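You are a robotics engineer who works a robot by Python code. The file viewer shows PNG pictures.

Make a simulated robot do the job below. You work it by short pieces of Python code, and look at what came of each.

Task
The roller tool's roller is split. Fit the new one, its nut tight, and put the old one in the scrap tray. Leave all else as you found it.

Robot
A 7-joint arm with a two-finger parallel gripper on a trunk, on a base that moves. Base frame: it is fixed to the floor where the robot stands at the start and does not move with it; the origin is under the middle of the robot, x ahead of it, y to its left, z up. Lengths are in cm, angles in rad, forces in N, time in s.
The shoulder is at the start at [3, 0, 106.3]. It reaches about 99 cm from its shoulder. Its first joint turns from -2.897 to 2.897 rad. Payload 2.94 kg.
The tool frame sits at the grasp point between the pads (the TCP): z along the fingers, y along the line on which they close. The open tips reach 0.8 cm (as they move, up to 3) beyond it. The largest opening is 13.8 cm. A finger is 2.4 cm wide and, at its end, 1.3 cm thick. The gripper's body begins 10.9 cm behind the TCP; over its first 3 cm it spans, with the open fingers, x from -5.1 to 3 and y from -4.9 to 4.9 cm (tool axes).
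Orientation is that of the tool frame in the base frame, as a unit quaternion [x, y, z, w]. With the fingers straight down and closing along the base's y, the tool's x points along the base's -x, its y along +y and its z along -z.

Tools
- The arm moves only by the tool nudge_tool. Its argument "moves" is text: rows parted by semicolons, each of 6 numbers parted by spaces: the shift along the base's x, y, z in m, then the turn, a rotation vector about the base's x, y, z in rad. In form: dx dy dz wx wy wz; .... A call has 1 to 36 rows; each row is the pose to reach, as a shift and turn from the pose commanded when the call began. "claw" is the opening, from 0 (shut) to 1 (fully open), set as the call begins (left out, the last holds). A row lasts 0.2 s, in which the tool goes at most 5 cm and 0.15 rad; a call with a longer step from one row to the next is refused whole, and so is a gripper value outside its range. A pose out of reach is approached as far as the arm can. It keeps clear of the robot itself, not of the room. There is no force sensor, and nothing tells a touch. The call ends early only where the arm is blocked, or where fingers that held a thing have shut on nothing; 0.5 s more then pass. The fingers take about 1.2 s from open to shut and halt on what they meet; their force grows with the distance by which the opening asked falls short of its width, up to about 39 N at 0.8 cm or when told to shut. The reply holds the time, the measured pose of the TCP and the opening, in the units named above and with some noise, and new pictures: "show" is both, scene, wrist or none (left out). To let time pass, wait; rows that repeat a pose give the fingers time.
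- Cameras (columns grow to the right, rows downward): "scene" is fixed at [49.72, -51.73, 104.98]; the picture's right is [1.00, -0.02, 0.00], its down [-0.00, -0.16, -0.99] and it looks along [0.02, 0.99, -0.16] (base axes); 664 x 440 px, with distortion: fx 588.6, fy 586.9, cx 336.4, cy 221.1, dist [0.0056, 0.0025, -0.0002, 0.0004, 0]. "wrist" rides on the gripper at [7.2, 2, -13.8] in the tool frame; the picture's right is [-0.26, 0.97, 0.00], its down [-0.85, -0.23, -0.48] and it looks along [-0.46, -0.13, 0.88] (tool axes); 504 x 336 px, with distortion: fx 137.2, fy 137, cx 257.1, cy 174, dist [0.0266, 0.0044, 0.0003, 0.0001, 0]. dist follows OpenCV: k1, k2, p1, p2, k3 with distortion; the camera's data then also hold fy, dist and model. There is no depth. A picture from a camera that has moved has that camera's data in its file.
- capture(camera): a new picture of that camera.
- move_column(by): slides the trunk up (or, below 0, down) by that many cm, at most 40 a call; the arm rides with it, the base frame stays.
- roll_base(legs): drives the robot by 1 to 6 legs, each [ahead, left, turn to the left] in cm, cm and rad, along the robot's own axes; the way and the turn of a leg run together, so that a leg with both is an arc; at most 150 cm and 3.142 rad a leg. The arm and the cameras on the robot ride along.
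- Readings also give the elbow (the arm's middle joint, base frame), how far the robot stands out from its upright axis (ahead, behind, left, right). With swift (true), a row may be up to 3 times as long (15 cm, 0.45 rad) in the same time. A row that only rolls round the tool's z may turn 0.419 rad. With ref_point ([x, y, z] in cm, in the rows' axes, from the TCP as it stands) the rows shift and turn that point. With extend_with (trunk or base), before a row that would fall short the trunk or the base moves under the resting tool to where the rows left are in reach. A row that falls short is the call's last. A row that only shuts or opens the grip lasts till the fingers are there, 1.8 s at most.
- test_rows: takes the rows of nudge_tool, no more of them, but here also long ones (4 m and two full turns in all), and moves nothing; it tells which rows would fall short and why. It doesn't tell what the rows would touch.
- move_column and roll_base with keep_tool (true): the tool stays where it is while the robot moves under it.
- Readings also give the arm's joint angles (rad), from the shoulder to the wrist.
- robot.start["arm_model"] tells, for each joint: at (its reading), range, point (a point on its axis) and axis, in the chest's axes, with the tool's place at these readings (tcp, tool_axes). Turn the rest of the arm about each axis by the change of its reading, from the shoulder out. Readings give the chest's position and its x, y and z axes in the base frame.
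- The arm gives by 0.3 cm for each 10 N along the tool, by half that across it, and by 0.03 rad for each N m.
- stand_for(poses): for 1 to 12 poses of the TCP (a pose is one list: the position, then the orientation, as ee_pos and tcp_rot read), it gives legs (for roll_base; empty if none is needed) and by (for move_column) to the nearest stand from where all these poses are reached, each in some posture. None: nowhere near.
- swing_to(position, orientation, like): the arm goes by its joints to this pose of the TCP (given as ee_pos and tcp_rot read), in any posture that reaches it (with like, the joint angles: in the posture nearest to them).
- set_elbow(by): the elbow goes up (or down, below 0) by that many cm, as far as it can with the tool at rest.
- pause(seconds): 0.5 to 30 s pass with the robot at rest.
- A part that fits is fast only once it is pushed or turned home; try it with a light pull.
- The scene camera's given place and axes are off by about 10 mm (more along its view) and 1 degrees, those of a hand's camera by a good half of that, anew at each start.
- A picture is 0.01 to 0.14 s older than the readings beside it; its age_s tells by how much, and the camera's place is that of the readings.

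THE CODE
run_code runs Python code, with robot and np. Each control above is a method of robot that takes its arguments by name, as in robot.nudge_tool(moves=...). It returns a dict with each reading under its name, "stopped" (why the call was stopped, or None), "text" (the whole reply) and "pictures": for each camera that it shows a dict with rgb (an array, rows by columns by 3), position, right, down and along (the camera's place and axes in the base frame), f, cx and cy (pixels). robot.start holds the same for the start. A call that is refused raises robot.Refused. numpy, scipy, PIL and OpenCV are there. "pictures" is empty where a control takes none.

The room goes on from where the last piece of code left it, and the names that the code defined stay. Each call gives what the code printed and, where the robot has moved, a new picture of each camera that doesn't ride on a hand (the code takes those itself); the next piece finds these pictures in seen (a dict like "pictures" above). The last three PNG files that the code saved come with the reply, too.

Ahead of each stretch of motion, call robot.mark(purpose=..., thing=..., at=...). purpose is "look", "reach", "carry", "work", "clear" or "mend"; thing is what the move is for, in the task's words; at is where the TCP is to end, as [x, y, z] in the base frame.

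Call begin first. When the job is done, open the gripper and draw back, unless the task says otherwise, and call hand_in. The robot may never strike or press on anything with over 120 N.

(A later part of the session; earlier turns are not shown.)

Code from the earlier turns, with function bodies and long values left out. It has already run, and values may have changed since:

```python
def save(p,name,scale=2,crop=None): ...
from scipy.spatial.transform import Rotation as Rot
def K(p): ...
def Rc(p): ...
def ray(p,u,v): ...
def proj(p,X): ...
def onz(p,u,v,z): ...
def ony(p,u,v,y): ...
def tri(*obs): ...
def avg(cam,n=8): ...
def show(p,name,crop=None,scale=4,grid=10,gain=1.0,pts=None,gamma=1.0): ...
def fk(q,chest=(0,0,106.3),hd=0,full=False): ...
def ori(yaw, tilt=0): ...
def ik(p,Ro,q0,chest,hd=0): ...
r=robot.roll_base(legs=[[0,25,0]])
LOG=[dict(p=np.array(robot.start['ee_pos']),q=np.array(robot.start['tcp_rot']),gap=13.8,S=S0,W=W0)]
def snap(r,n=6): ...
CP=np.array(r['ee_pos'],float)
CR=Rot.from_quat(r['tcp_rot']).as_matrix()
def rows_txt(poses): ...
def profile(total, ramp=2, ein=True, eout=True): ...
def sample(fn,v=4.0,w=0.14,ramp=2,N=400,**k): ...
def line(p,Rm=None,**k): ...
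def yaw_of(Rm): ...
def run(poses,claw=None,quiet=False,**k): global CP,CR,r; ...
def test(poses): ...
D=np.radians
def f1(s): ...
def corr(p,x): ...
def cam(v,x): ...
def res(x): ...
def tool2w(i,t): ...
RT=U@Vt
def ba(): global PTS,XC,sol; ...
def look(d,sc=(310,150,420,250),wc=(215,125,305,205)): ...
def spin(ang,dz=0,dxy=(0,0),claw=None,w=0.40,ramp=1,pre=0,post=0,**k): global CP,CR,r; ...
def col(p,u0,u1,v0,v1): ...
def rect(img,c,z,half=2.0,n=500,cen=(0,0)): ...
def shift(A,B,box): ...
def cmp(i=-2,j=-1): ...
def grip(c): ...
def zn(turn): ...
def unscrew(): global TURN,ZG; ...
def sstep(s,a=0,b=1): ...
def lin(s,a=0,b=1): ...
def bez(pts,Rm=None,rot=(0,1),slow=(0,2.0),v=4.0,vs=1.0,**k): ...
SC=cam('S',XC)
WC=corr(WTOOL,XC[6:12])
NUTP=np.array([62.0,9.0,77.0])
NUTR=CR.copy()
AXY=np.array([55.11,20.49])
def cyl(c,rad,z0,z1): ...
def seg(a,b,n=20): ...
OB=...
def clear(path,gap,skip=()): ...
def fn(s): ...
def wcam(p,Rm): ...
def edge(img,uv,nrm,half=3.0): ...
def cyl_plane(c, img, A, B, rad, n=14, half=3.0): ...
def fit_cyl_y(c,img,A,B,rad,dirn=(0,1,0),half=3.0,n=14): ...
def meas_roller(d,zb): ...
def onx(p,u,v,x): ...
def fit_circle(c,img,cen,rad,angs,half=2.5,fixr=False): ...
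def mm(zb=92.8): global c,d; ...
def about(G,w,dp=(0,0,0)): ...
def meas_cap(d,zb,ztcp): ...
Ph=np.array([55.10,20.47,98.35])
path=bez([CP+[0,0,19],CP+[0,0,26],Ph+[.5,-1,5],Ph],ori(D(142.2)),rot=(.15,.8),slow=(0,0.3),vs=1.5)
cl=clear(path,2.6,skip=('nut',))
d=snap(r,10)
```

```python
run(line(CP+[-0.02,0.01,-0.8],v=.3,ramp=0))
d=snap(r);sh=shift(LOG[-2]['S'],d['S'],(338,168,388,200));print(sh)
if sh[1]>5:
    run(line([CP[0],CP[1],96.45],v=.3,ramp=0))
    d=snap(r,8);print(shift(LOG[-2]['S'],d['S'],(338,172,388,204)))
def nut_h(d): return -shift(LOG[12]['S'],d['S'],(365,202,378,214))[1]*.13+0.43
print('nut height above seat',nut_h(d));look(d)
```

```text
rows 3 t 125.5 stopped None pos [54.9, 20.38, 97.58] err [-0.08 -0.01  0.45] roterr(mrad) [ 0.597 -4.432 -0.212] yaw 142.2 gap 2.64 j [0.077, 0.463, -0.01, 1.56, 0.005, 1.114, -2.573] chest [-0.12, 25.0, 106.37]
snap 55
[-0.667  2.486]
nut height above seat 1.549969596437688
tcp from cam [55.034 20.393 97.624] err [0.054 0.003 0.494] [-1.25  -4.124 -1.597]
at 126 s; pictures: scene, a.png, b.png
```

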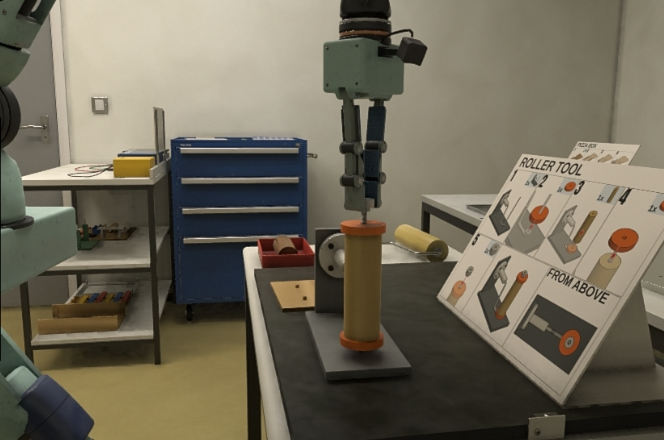

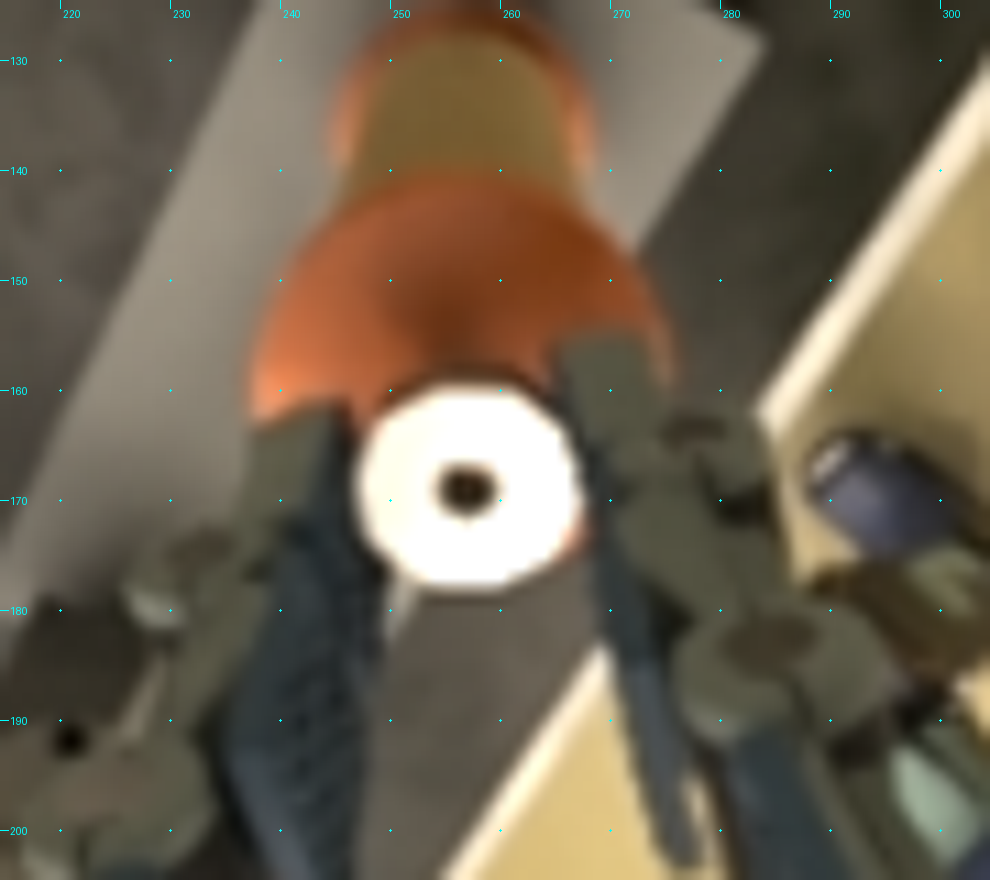

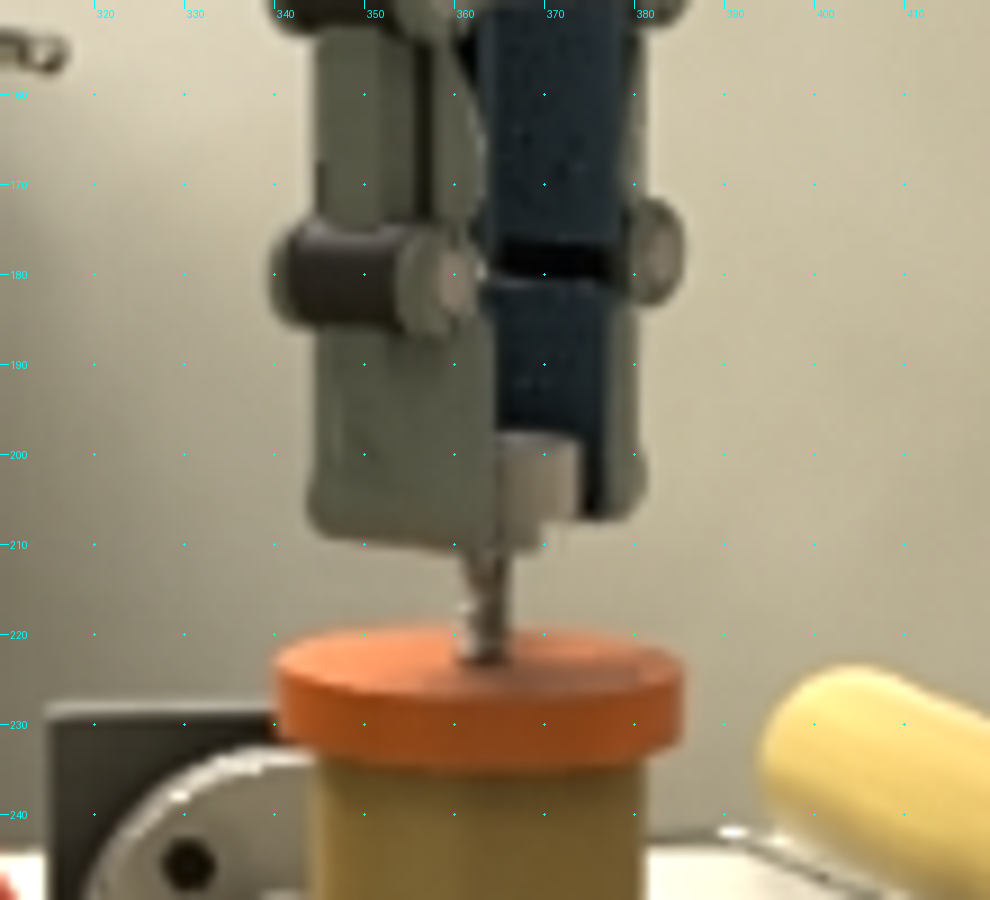

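```python
for i,z in ((6,96.3),(10,96.37),(11,96.46),(12,96.47),(13,96.9),(54,97.93),(55,97.62)):
    W=LOG[i]['W']['rgb']
    print(i,'nut',fit_circle(WC,W,(0,0,1.87),1.32,D(np.r_[0:360:6]))[0],'cap',fit_circle(WC,W,(0,0,z-92.7),2.88,D(np.r_[-60:-28:3,50:70:3]),half=1.5,fixr=True)[:2],ony(SC,*edge(LOG[i]['S']['rgb'],proj(SC,[55.95,20.5,z-3.2])[0],np.array([1.,0]),2.5)[0],20.5),ony(SC,*edge(LOG[i]['S']['rgb'],proj(SC,[56.45,20.5,z-2.4])[0],np.array([1.,0]),2.5)[0],20.5))
show(np.hstack([LOG[i]['S']['rgb'][190:230,343:385] for i in (12,13,54,55)]),'b.png',scale=8,grid=0,gain=1.4)
show(np.hstack([LOG[i]['W']['rgb'][135:182,232:282] for i in (12,13,55)]),'a.png',scale=9,grid=0,gain=1.0)
print('cap vs axle at 51',fit_circle(WC,LOG[51]['W']['rgb'],(0,0,1.97),2.88,D(np.r_[0:360:6]))[:2],onz(WC,257.7,175,.37))
```

```text
6 nut [0.015 0.047 1.342] cap (array([0.015, 0.045, 2.88 ]), np.float64(0.051)) [55.993 20.5   93.1  ] [56.43 20.5  93.9 ]
10 nut [-0.022  0.035  1.339] cap (array([0.01 , 0.046, 2.88 ]), np.float64(0.048)) [56.042 20.5   93.17 ] [56.468 20.5   93.97 ]
11 nut [0.029 0.024 1.334] cap (array([0.088, 0.036, 2.88 ]), np.float64(0.053)) [56.01 20.5  93.26] [56.444 20.5   94.06 ]
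12 nut [-0.037  0.014  1.342] cap (array([0.077, 0.041, 2.88 ]), np.float64(0.054)) [56.009 20.5   93.27 ] [56.467 20.5   94.07 ]
13 nut [0.013 0.029 1.352] cap (array([ 0.101, -0.013,  2.88 ]), np.float64(0.041)) [55.985 20.5   93.7  ] [56.513 20.5   94.5  ]
54 nut [0.014 0.02  1.339] cap (array([0.055, 0.043, 2.88 ]), np.float64(0.022)) [56.056 20.5   94.73 ] [56.571 20.5   95.53 ]
55 nut [0.014 0.021 1.341] cap (array([0.094, 0.003, 2.88 ]), np.float64(0.027)) [55.955 20.5   94.42 ] [56.49 20.5  95.22]
cap vs axle at 51 (array([-0.013,  0.06 ,  2.935]), np.float64(0.058)) [-0.057  0.079  0.37 ]
at 126 s; pictures: b.png, a.png
```

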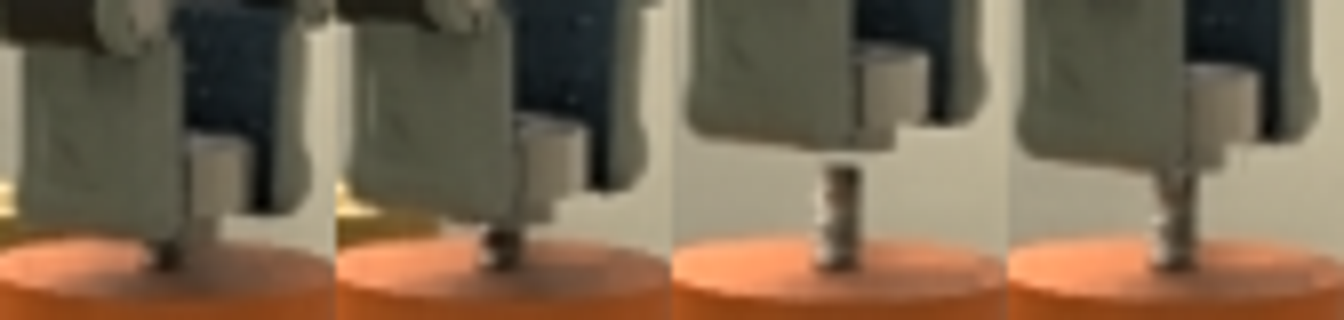

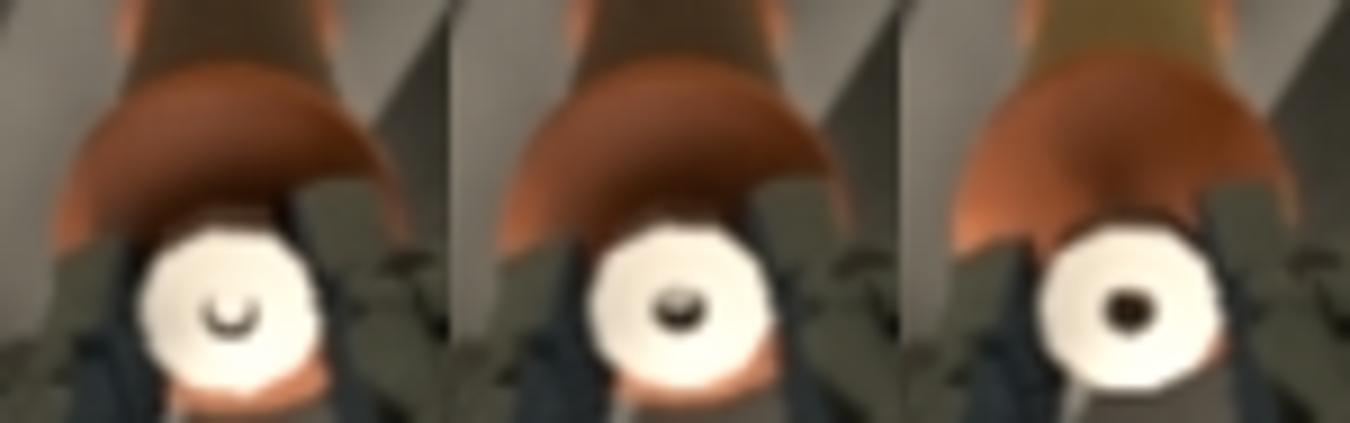

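```python
robot.mark(purpose='mend',thing='the nut',at=(CP+[0.06,0.03,0.2]).tolist())
run([(CP+np.array(o),CR.copy()) for o in [(.02,.01,.4),(.06,.03,.68),(.06,.03,.58),(.06,.03,.45),(.06,.03,.3),(.06,.03,.12)]])
d=snap(r,10);print('nut height above seat',nut_h(d))
def nutpos(i=-1):
    z=96.1+nut_h(LOG[i]);W=LOG[i]['W']['rgb']
    print('nut',fit_circle(WC,W,(0,0,1.87),1.32,D(np.r_[0:360:6]))[0],'cap',fit_circle(WC,W,(0,0,z-92.7),2.88,D(np.r_[-60:-28:3,50:70:3]),half=1.5,fixr=True)[:2],ony(SC,*edge(LOG[i]['S']['rgb'],proj(SC,[55.95,20.5,z-3.2])[0],np.array([1.,0]),2.5)[0],20.5))
nutpos();look(d)
```

```text
rows 6 t 127.0 stopped None pos [55.15, 20.49, 97.17] err [ 0.11  0.07 -0.08] roterr(mrad) [-2.539 -1.244 -2.103] yaw 142.1 gap 2.64 j [0.075, 0.466, -0.01, 1.566, 0.002, 1.108, -2.567] chest [0.09, 24.99, 106.16]
snap 56
nut height above seat 1.066786700204138
nut [0.011 0.024 1.35 ] cap (array([0.119, 0.041, 2.88 ]), np.float64(0.025)) [55.948 20.5   93.967]
tcp from cam [54.966 20.551 97.212] err [-0.074  0.131 -0.038] [-2.532 -0.468 -0.431]
at 127 s; pictures: scene, a.png, b.png
```

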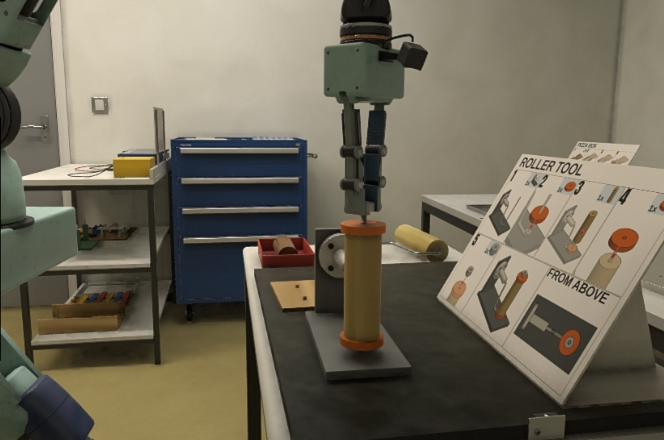

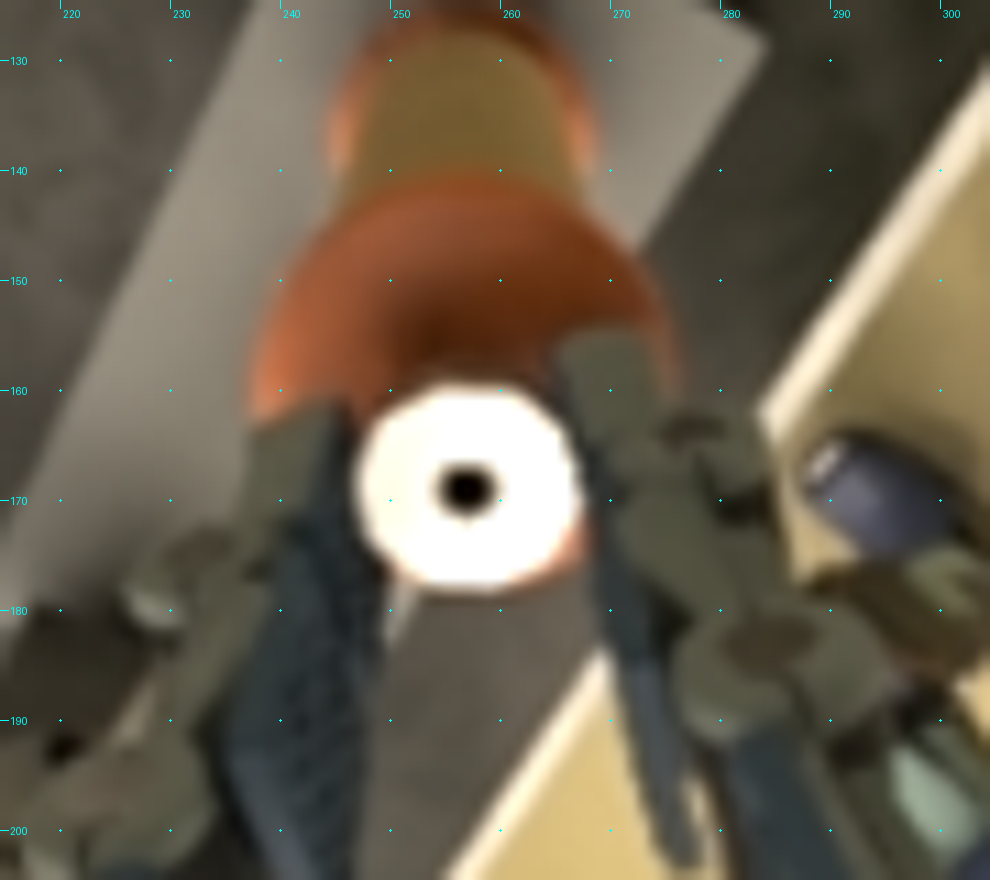

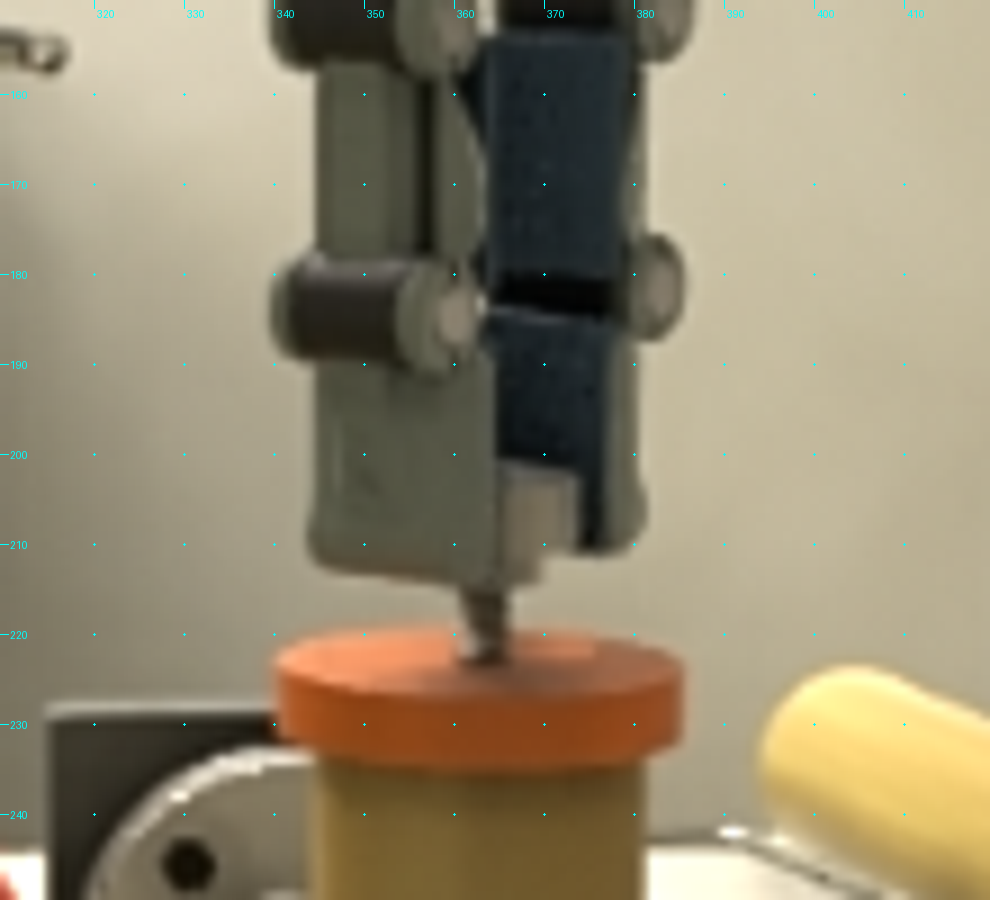

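```python
robot.mark(purpose='work',thing='the nut (screw on)',at=[55.08,20.45,96.1])
run(line([55.07,20.44,96.45],v=.3,ramp=0))
d=snap(r,10);print('nut height above seat',nut_h(d));nutpos();NUT_ON=len(LOG)-1
```

```text
rows 3 t 128.0 stopped None pos [55.08, 20.4, 96.53] err [ 0.01 -0.04  0.08] roterr(mrad) [-3.187 -3.136 -2.103] yaw 142.1 gap 2.64 j [0.075, 0.471, -0.009, 1.576, 0.002, 1.089, -2.566] chest [0.08, 24.99, 106.17]
snap 57
nut height above seat 0.4806767200734261
nut [0.021 0.015 1.344] cap (array([0.117, 0.08 , 2.88 ]), np.float64(0.046)) [55.978 20.5   93.381]
at 128 s; pictures: scene
```

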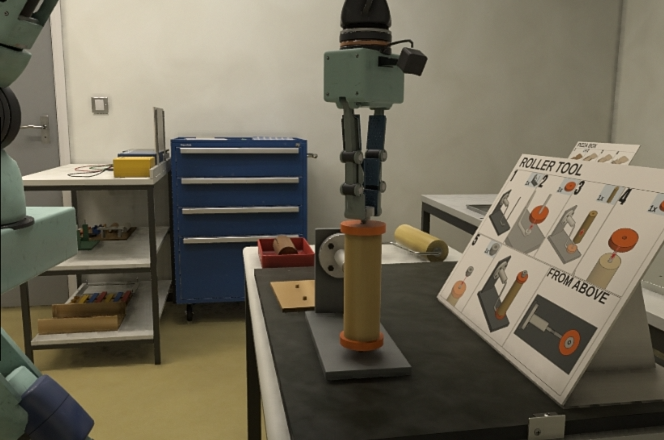

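```python
SCR=0
def screw(dz=-0.2,dxy=(0,0),zback=None):
    global SCR,d
    spin(D(-324),dz=dz,dxy=dxy);SCR+=324
    Rm=Rot.from_quat(r['tcp_rot']).as_matrix();e=Rot.from_matrix(Rm@CR.T).as_rotvec()[2]
    d=snap(r)
    print('phase',phase(d))
    return e
def phase(d):
    W=d['W']['rgb'];th=D(np.r_[0:360:3]);x,_,pts=fit_circle(WC,W,(0,0,1.87),1.33,th,half=2)
    Q=np.array([onz(WC,*u,1.87) for u in pts]);rr=np.hypot(Q[:,0]-x[0],Q[:,1]-x[1])-x[2]
    F=(np.clip(rr,-.06,.06)*np.exp(10j*th)).mean()*2
    return round(float(np.degrees(np.angle(F))/10),1),round(float(abs(F)),3)
print([(i,phase(LOG[i])) for i in (4,5,6,9,10,11,12,13,14,17,53,57)])
screw(dxy=(0.02,0.03));look(d)
```

```text
[(4, (-0.3, 0.011)), (5, (0.3, 0.015)), (6, (-0.3, 0.016)), (9, (-0.5, 0.019)), (10, (-0.4, 0.013)), (11, (-5.3, 0.015)), (12, (4.0, 0.013)), (13, (2.3, 0.009)), (14, (2.3, 0.01)), (17, (2.9, 0.015)), (53, (2.1, 0.01)), (57, (3.1, 0.012))]
spin rows 16 t 131.6 stopped None pos [55.04, 20.48, 96.28] err [-0.05  0.01  0.03] roterr(mrad) [-3.967  2.062 -6.579] yaw 177.8 gap 2.54 j [-0.674, 0.806, -1.201, 1.571, 0.768, 1.306, 2.539]
snap 58
phase (10.0, 0.015)
tcp from cam [55.012 20.504 96.364] err [-0.078  0.034  0.114] [-5.624  2.51  -4.684]
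at 132 s; pictures: scene, a.png, b.png
```

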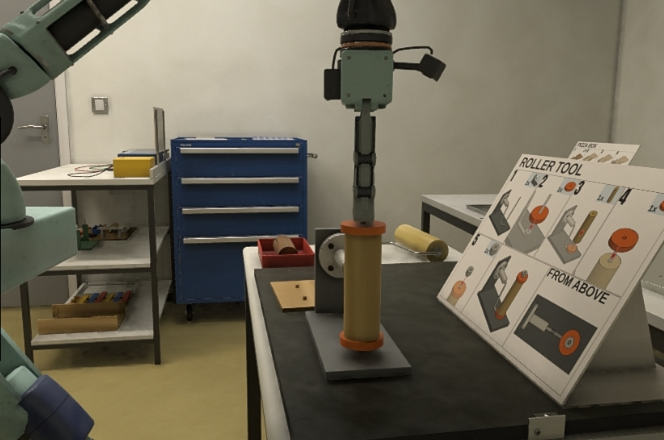

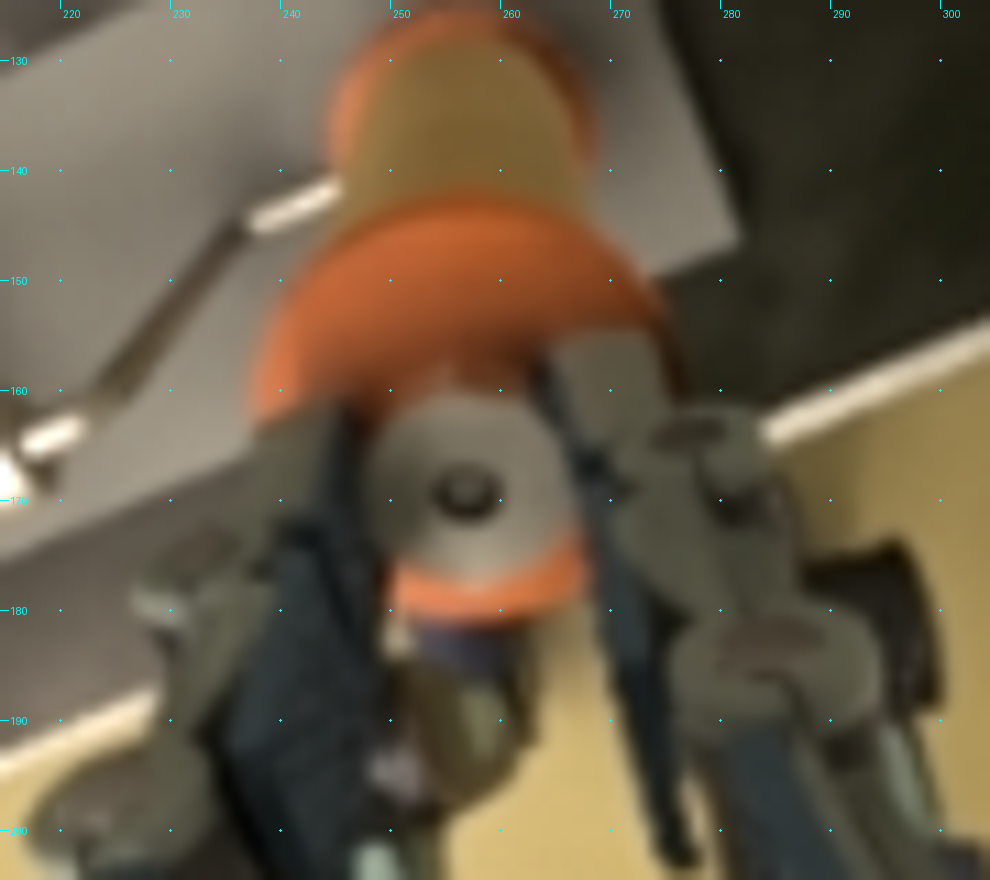

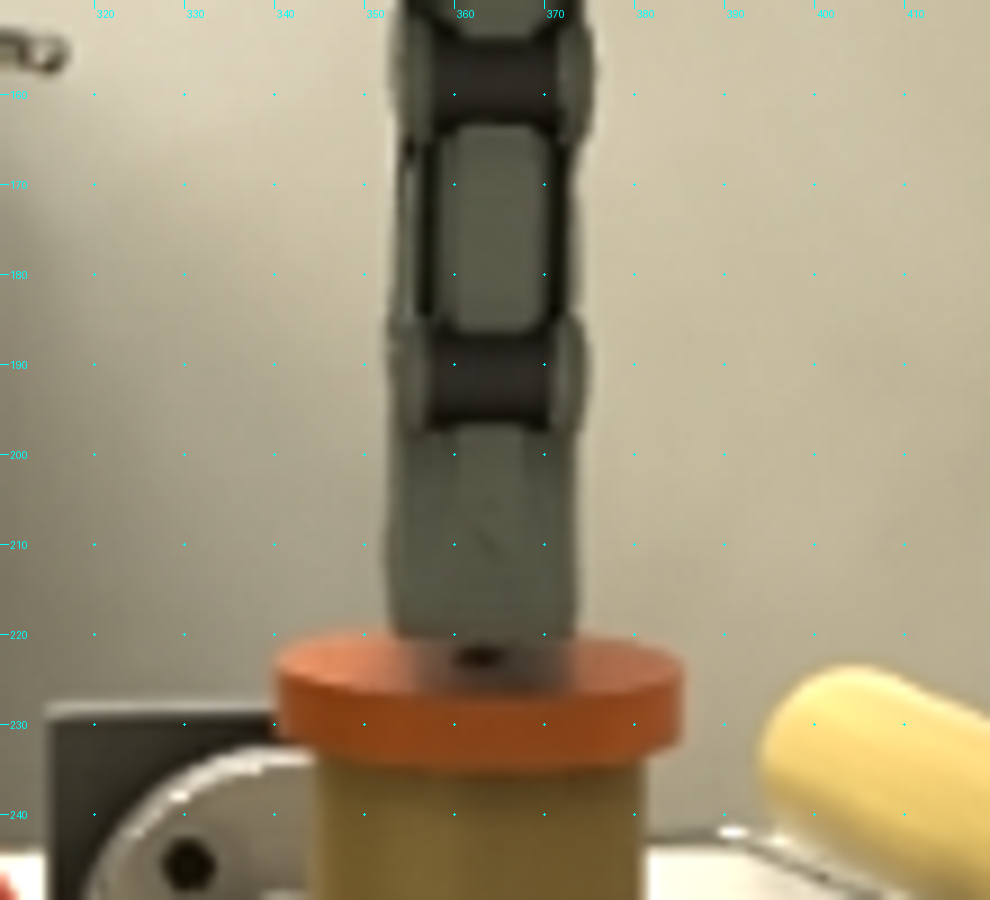

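```python
def back(h):
    global d
    grip(0.26); spin(D(324),dz=96.12+h-CP[2]); d=snap(r,10)
    print('phase',phase(d))
    for i in (12,NUT_ON,-1): print(i,col(LOG[i]['S'],367,370,202,222).round(0))
back(0.37);look(d)
def nut_h2(d,ref=6,href=0.13): return -shift(LOG[ref]['S'],d['S'],(366,205,373,212))[1]*.13+href
print([round(nut_h2(LOG[i]),3) for i in (6,10,11,12,13,NUT_ON,-1)])
```

```text
rows 1 t 132.5 stopped None pos [55.04, 20.35, 96.13] err [-0.05 -0.12 -0.12] roterr(mrad) [ 0.    -0.    -2.581] yaw 178.1 gap 3.58 j [-0.67, 0.806, -1.197, 1.571, 0.77, 1.304, 2.536] chest [0.08, 24.99, 106.17]
spin rows 16 t 136.1 stopped None pos [55.08, 20.47, 96.42] err [-0.01 -0.   -0.07] roterr(mrad) [-4.431 -0.596 -2.103] yaw 142.1 gap 3.58 j [0.063, 0.476, -0.026, 1.574, 0.01, 1.089, -2.574]
snap 59
phase (11.1, 0.025)
12 [17. 16. 13. 11. 35. 71. 71. 71. 71. 70. 70. 70. 70. 70. 70. 58. 56. 57. 54. 54.]
57 [14. 14. 10. 16. 57. 67. 67. 69. 68. 67. 67. 66. 65. 64. 63. 60. 60. 64. 62. 59.]
-1 [ 23.  23.  22.  18.  37.  88. 100.  94.  73.  73.  73.  73.  72.  72.  72.  66.  56.  57.  53.  46.]
tcp from cam [55.104 20.607 96.437] err [ 0.014  0.137 -0.053] [-1.657 -0.833  0.814]
[np.float64(0.13), np.float64(0.229), np.float64(0.334), np.float64(-1.305), np.float64(0.733), np.float64(0.498), np.float64(0.39)]
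at 136 s; pictures: scene, a.png, b.png
```

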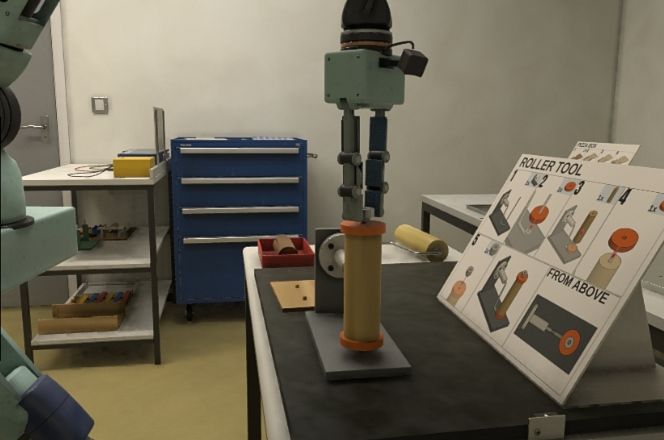

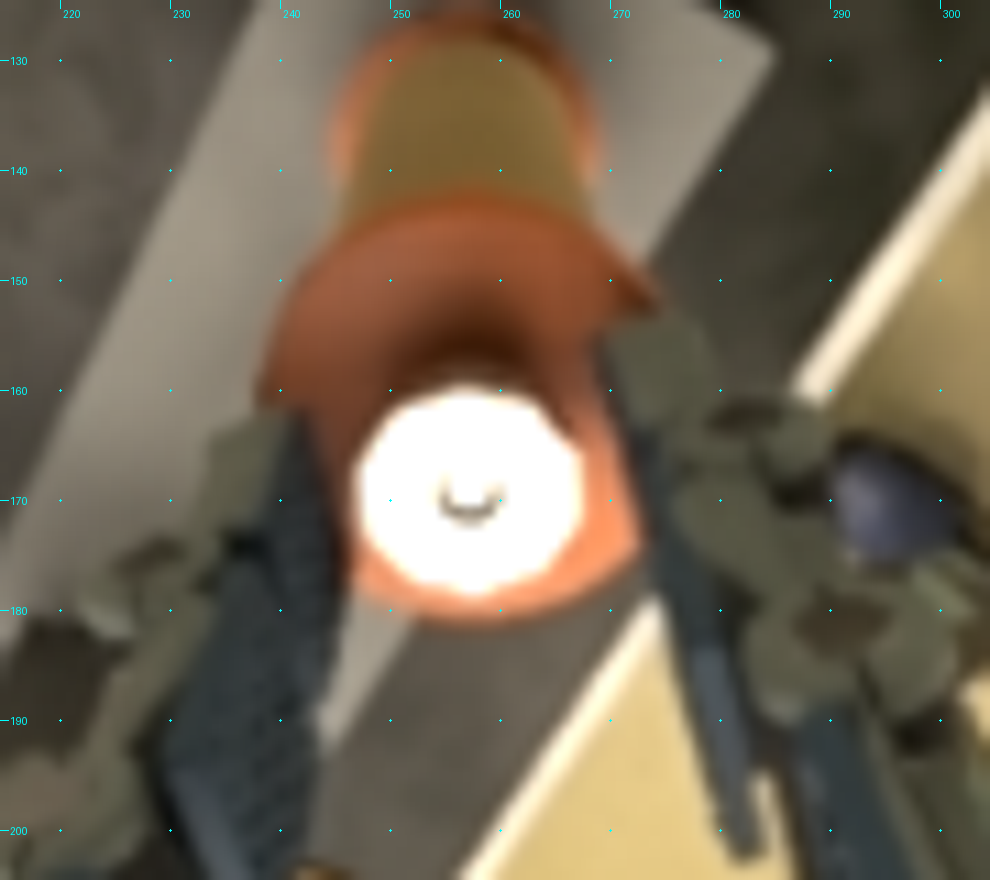

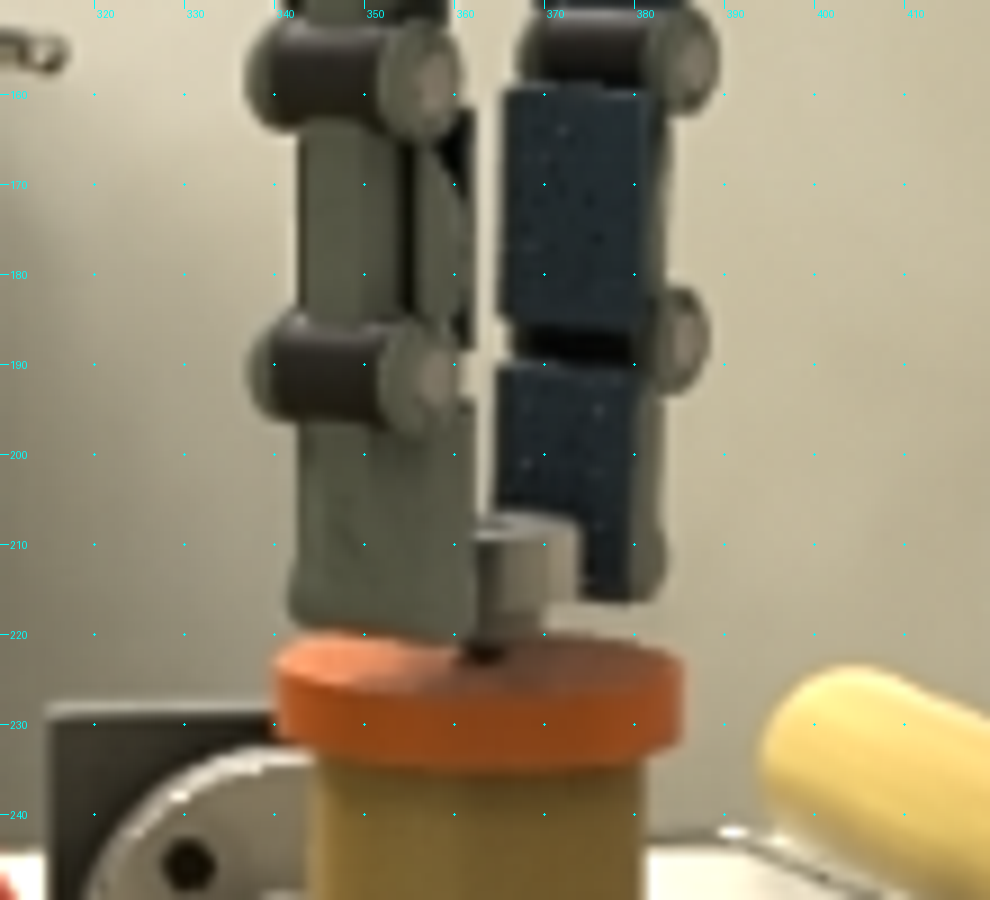

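```python
def top_v(d):
    p=col(d['S'],367,370,202,214);lo=p[:3].mean();hi=p.max();i=np.argmax(p>(lo+hi)/2);return 202+i-1+((lo+hi)/2-p[i-1])/(p[i]-p[i-1])
print([(i,round(top_v(LOG[i]),2)) for i in (6,10,11,12,57,59)])
def back(h):
    global d
    grip(0.26); spin(D(324),dz=96.14+h-CP[2]); d=snap(r,10)
    hh=0.39-(top_v(d)-top_v(LOG[59]))*.13
    print('phase',phase(d),'top v',top_v(d),'height',hh); return hh
h=0.39
for i in range(2):
    grip(0.0); e=screw(dz=-0.15)
    if abs(e)>0.012 or r['stopped']: break
    h2=back(h-0.1)
    ok=0.05<h-h2<0.16; h=h2
    if not ok: break
look(d)
```

```text
[(6, np.float64(208.52)), (10, np.float64(207.89)), (11, np.float64(207.02)), (12, np.float64(206.23)), (57, np.float64(205.61)), (59, np.float64(206.48))]
rows 1 t 136.8 stopped None pos [55.07, 20.48, 96.4] err [-0.02  0.01 -0.09] roterr(mrad) [-4.431 -0.596 -2.103] yaw 142.1 gap 2.58 j [0.063, 0.476, -0.026, 1.574, 0.01, 1.089, -2.574] chest [0.08, 24.99, 106.2]
spin rows 16 t 140.4 stopped None pos [54.99, 20.49, 96.21] err [-0.1   0.02 -0.13] roterr(mrad) [-2.031 -1.968 -0.581] yaw 178.2 gap 2.55 j [-0.672, 0.801, -1.199, 1.576, 0.768, 1.302, 2.534]
snap 60
phase (8.6, 0.007)
rows 1 t 140.9 stopped None pos [55.1, 20.53, 96.4] err [0.01 0.06 0.06] roterr(mrad) [-2.031 -1.968 -0.581] yaw 178.2 gap 3.59 j [-0.672, 0.801, -1.199, 1.574, 0.768, 1.304, 2.536] chest [0.08, 24.99, 106.14]
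spin rows 16 t 144.6 stopped None pos [55.1, 20.38, 96.39] err [ 0.01 -0.09 -0.04] roterr(mrad) [-1.892  0.648  6.113] yaw 142.6 gap 3.59 j [0.061, 0.476, -0.03, 1.573, 0.014, 1.094, -2.583]
snap 61
phase (7.8, 0.026) top v 207.33333333333334 height 0.27906478465436124
rows 1 t 145.3 stopped None pos [55.12, 20.4, 96.37] err [ 0.03 -0.07 -0.06] roterr(mrad) [-1.244  2.539 -2.103] yaw 142.1 gap 2.65 j [0.059, 0.476, -0.031, 1.573, 0.014, 1.093, -2.576] chest [0.08, 25.0, 106.16]
spin rows 16 t 148.9 stopped None pos [55.28, 20.46, 96.3] err [ 0.19 -0.01  0.02] roterr(mrad) [-2.062 -3.967 -6.579] yaw 177.8 gap 2.51 j [-0.679, 0.813, -1.215, 1.574, 0.784, 1.309, 2.531]
snap 62
phase (-5.8, 0.006)
rows 1 t 149.4 stopped None pos [55.01, 20.47, 96.26] err [-0.08 -0.   -0.02] roterr(mrad) [-2.031 -1.968 -0.581] yaw 178.2 gap 3.61 j [-0.681, 0.812, -1.213, 1.578, 0.78, 1.307, 2.527] chest [0.07, 24.99, 106.17]
spin rows 16 t 153.1 stopped None pos [55.08, 20.49, 96.31] err [-0.01   0.02  -0.009] roterr(mrad) [-5.679  1.944  1.681] yaw 142.3 gap 3.61 j [0.061, 0.48, -0.028, 1.573, 0.01, 1.089, -2.578]
snap 63
phase (-2.8, 0.019) top v 208.23764912280703 height 0.16150373202278218
tcp from cam [55.045 20.381 96.27 ] err [-0.045 -0.089 -0.049] [-3.406  2.293  3.615]
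at 153 s; pictures: scene, a.png, b.png
```

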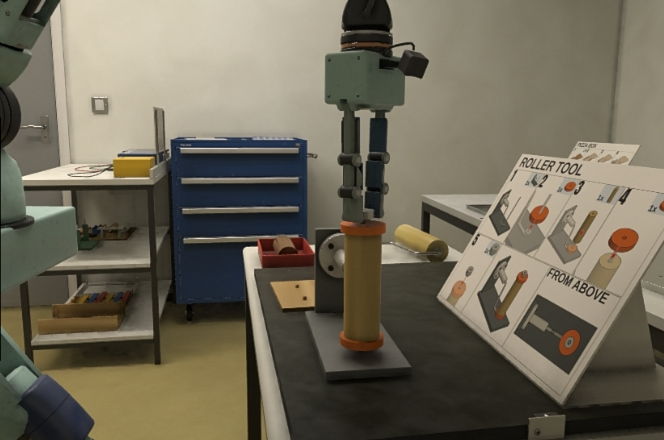

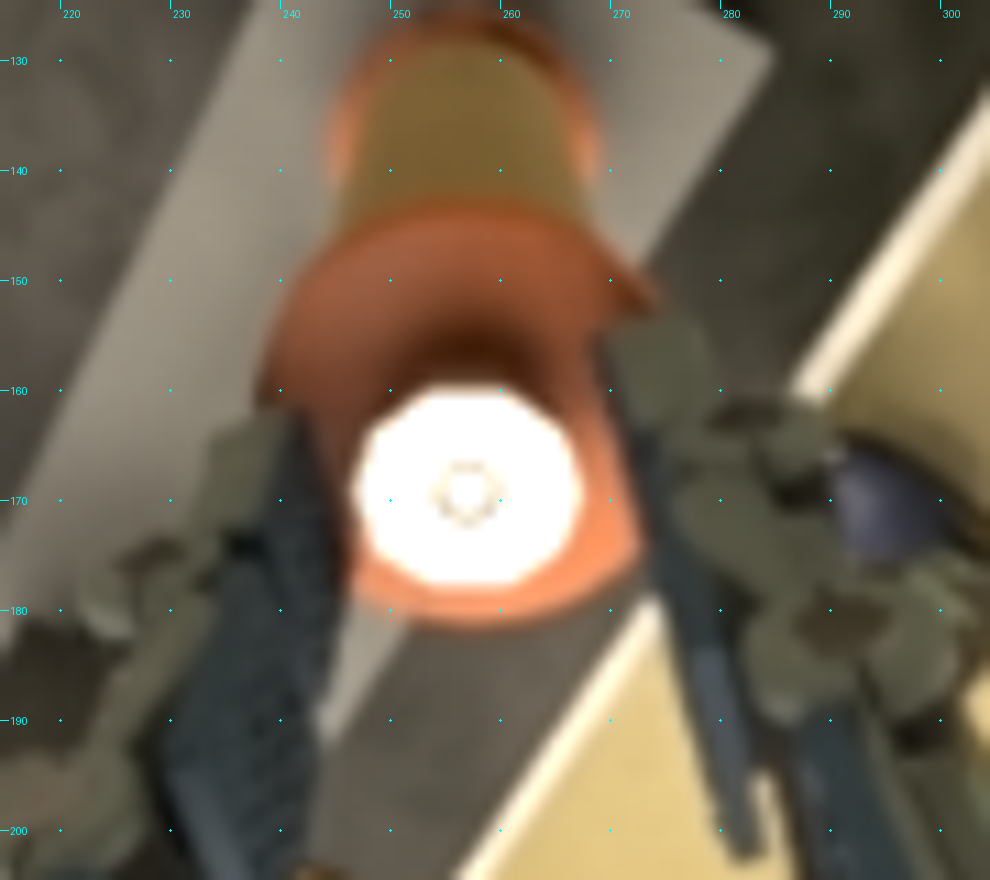

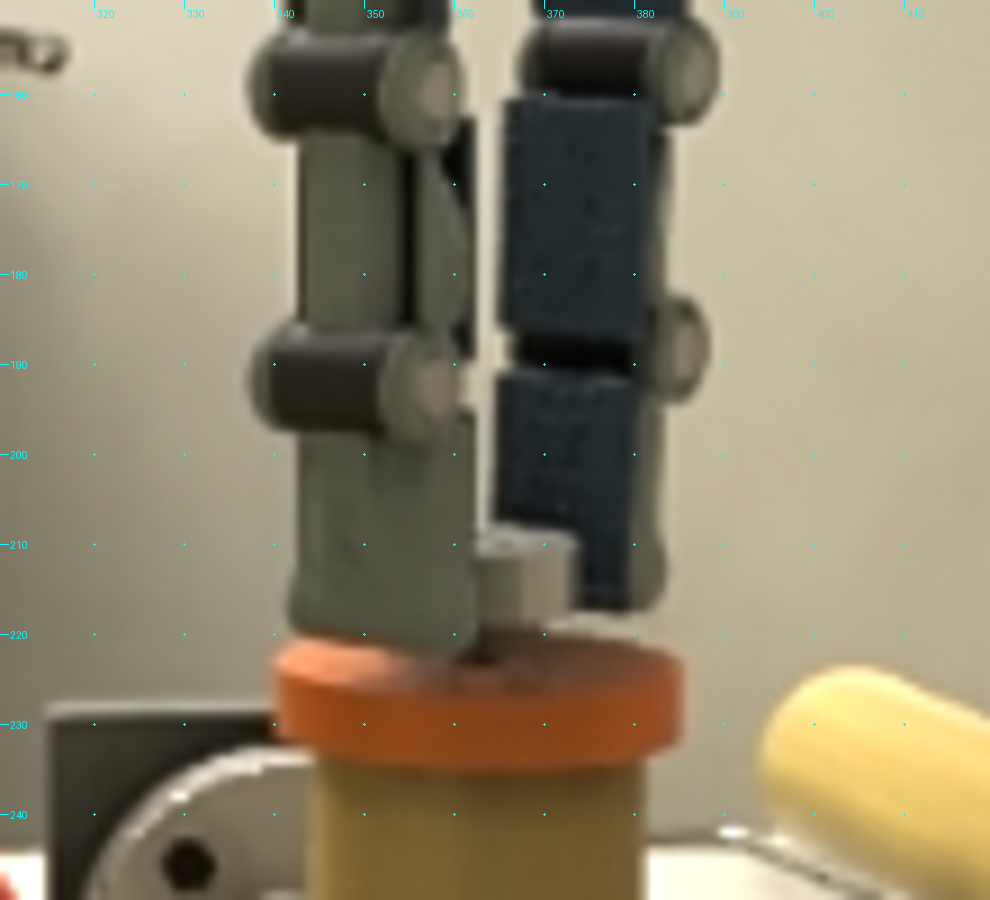

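```python
grip(0.0); e=screw(dz=-0.14)
if abs(e)<0.012 and not r['stopped']:
    grip(0.26); spin(D(288),dz=96.16-CP[2]); d=snap(r,12)
    print('phase',phase(d))
    for i in (0,5,-1): print(i,col(LOG[i]['S'],367,370,205,224).round(0),col(LOG[i]['S'],360,366,216,225).round(0))
look(d)
```

```text
rows 1 t 153.8 stopped None pos [55.17, 20.53, 96.23] err [ 0.08   0.06  -0.089] roterr(mrad) [-5.679  1.944  1.681] yaw 142.3 gap 2.65 j [0.059, 0.48, -0.028, 1.574, 0.01, 1.089, -2.578] chest [0.04, 25.12, 106.32]
spin rows 16 t 157.4 stopped None pos [55.06, 20.39, 96.15] err [-0.03  -0.08  -0.029] roterr(mrad) [ 1.968 -2.031 -4.58 ] yaw 177.9 gap 2.52 j [-0.672, 0.808, -1.201, 1.574, 0.775, 1.304, 2.531]
snap 64
phase (-13.3, 0.014)
rows 1 t 157.9 stopped None pos [55.06, 20.41, 96.15] err [-0.03  -0.06  -0.029] roterr(mrad) [ 1.968 -2.031 -4.58 ] yaw 177.9 gap 3.6 j [-0.672, 0.808, -1.201, 1.574, 0.775, 1.304, 2.531] chest [0.07, 25.03, 106.22]
spin rows 14 t 161.2 stopped None pos [55.05, 20.4, 96.12] err [-0.04 -0.07 -0.04] roterr(mrad) [-2.8   -0.399  1.051] yaw 106.3 gap 3.6 j [-0.021, 0.485, -0.141, 1.574, 0.07, 1.089, -1.993]
snap 65
phase (-13.3, 0.023)
0 [123. 123. 122. 121. 122. 155. 159. 144.  88.  82.  85.  86.  86.  86.  86.  69.  43.  40.  48.] [79. 78. 78. 79. 64. 36. 32. 43. 72.]
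5 [123. 123. 121. 120. 127. 159. 159. 113.  77.  77.  77.  77.  76.  76.  76.  51.  36.  36.  43.] [85. 84. 84. 85. 56. 32. 30. 35. 51.]
-1 [123. 123. 121. 120. 133. 158. 157. 106.  80.  80.  81.  80.  80.  79.  77.  49.  35.  37.  47.] [74. 73. 72. 72. 46. 30. 30. 33. 49.]
tcp from cam [55.128 20.693 96.155] err [ 0.038  0.223 -0.005] [-1.98   1.123  1.915]
at 161 s; pictures: scene, a.png, b.png
```

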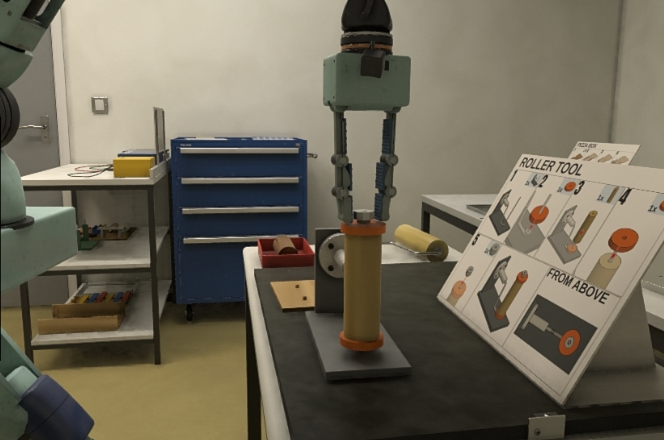

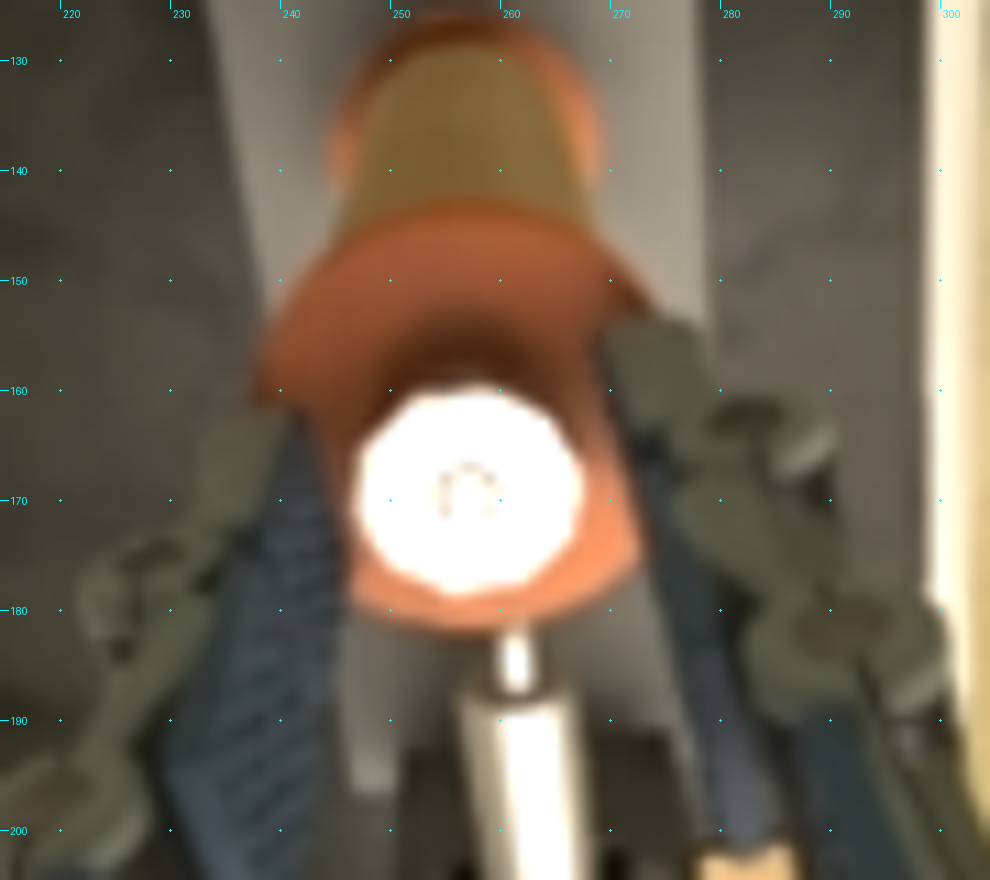

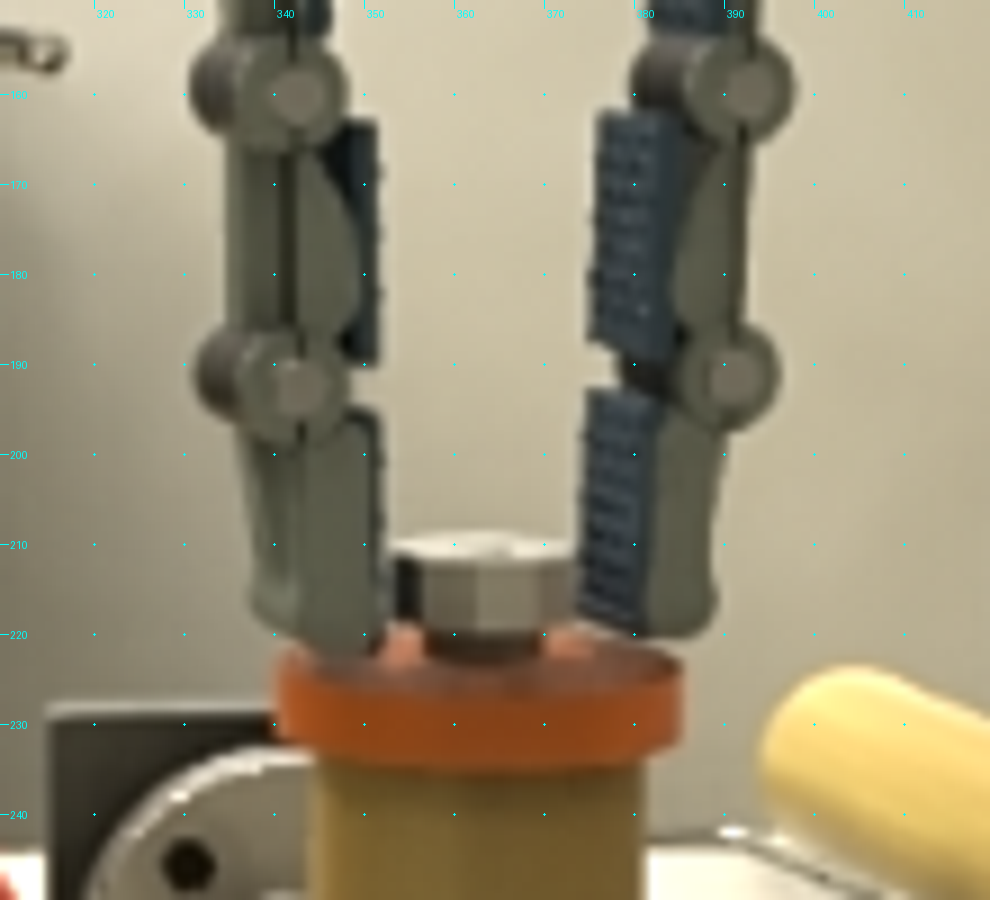

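```python
def lag():
    Rm=Rot.from_quat(r['tcp_rot']).as_matrix();e1=Rot.from_matrix(Rm@CR.T).as_rotvec()[2]
    e2=Rot.from_matrix(Rc(d['W']).T@RT@CR.T).as_rotvec()[2]; return e1,e2
grip(0.0)
T=0
def tstep(a,dz=0,w=.3,ramp=0):
    global T,d
    spin(D(-a),dz=dz,w=w,ramp=ramp);T+=a;d=snap(r,8);ph=phase(d);e=lag()
    print('== T',T,'lag mrad',np.array(e)*1000,'phase',ph,'abs',(np.degrees(yaw_of(CR)+np.mean(e))-ph[0])%36); return np.mean(e)
e=tstep(105,dz=-0.04,ramp=1)
for i in range(3):
    if e>0.008: break
    e=tstep(15,w=.15)
look(d)
```

```text
rows 1 t 161.9 stopped None pos [55.06, 20.42, 96.11] err [-0.03 -0.05 -0.05] roterr(mrad) [-2.8   -0.399  1.051] yaw 106.3 gap 2.68 j [-0.023, 0.485, -0.141, 1.574, 0.07, 1.089, -1.993] chest [0.07, 25.03, 106.25]
spin rows 8 t 163.9 stopped None pos [55.08, 20.44, 96.22] err [-0.01 -0.03  0.1 ] roterr(mrad) [3.979 2.042 1.055] yaw 1.3 gap 2.68 j [-0.279, 0.531, -0.506, 1.573, 0.279, 1.114, -0.318]
snap 66
== T 105 lag mrad [ 1.055 -0.306] phase (-12.9, 0.009) abs 14.121460555979104
spin rows 2 t 165.0 stopped None pos [55.08, 20.44, 96.22] err [-0.01 -0.03  0.1 ] roterr(mrad) [ 4.45   3.489 -1.655] yaw -13.9 gap 2.68 j [-0.335, 0.546, -0.588, 1.573, 0.33, 1.124, -0.091]
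snap 67
== T 120 lag mrad [-1.655 -1.648] phase (-12.2, 0.007) abs 34.30537730072512
spin rows 2 t 165.8 stopped None pos [55.07, 20.43, 96.21] err [-0.02 -0.04  0.09] roterr(mrad) [ 3.873 -0.995  1.543] yaw -28.7 gap 2.68 j [-0.368, 0.555, -0.639, 1.578, 0.36, 1.127, 0.145]
snap 68
== T 135 lag mrad [1.543 2.73 ] phase (-11.8, 0.006) abs 19.122410754253902
spin rows 2 t 166.6 stopped None pos [55.07, 20.43, 96.21] err [-0.02 -0.04  0.09] roterr(mrad) [ 3.711 -1.492  6.413] yaw -43.4 gap 2.68 j [-0.401, 0.567, -0.688, 1.578, 0.391, 1.134, 0.379]
snap 69
== T 150 lag mrad [6.413 4.247] phase (-10.1, 0.007) abs 2.6053734587440402
tcp from cam [55.189 20.423 96.051] err [ 0.099 -0.047 -0.069] [ 2.071 -3.895  4.247]
at 167 s; pictures: scene, a.png, b.png
```

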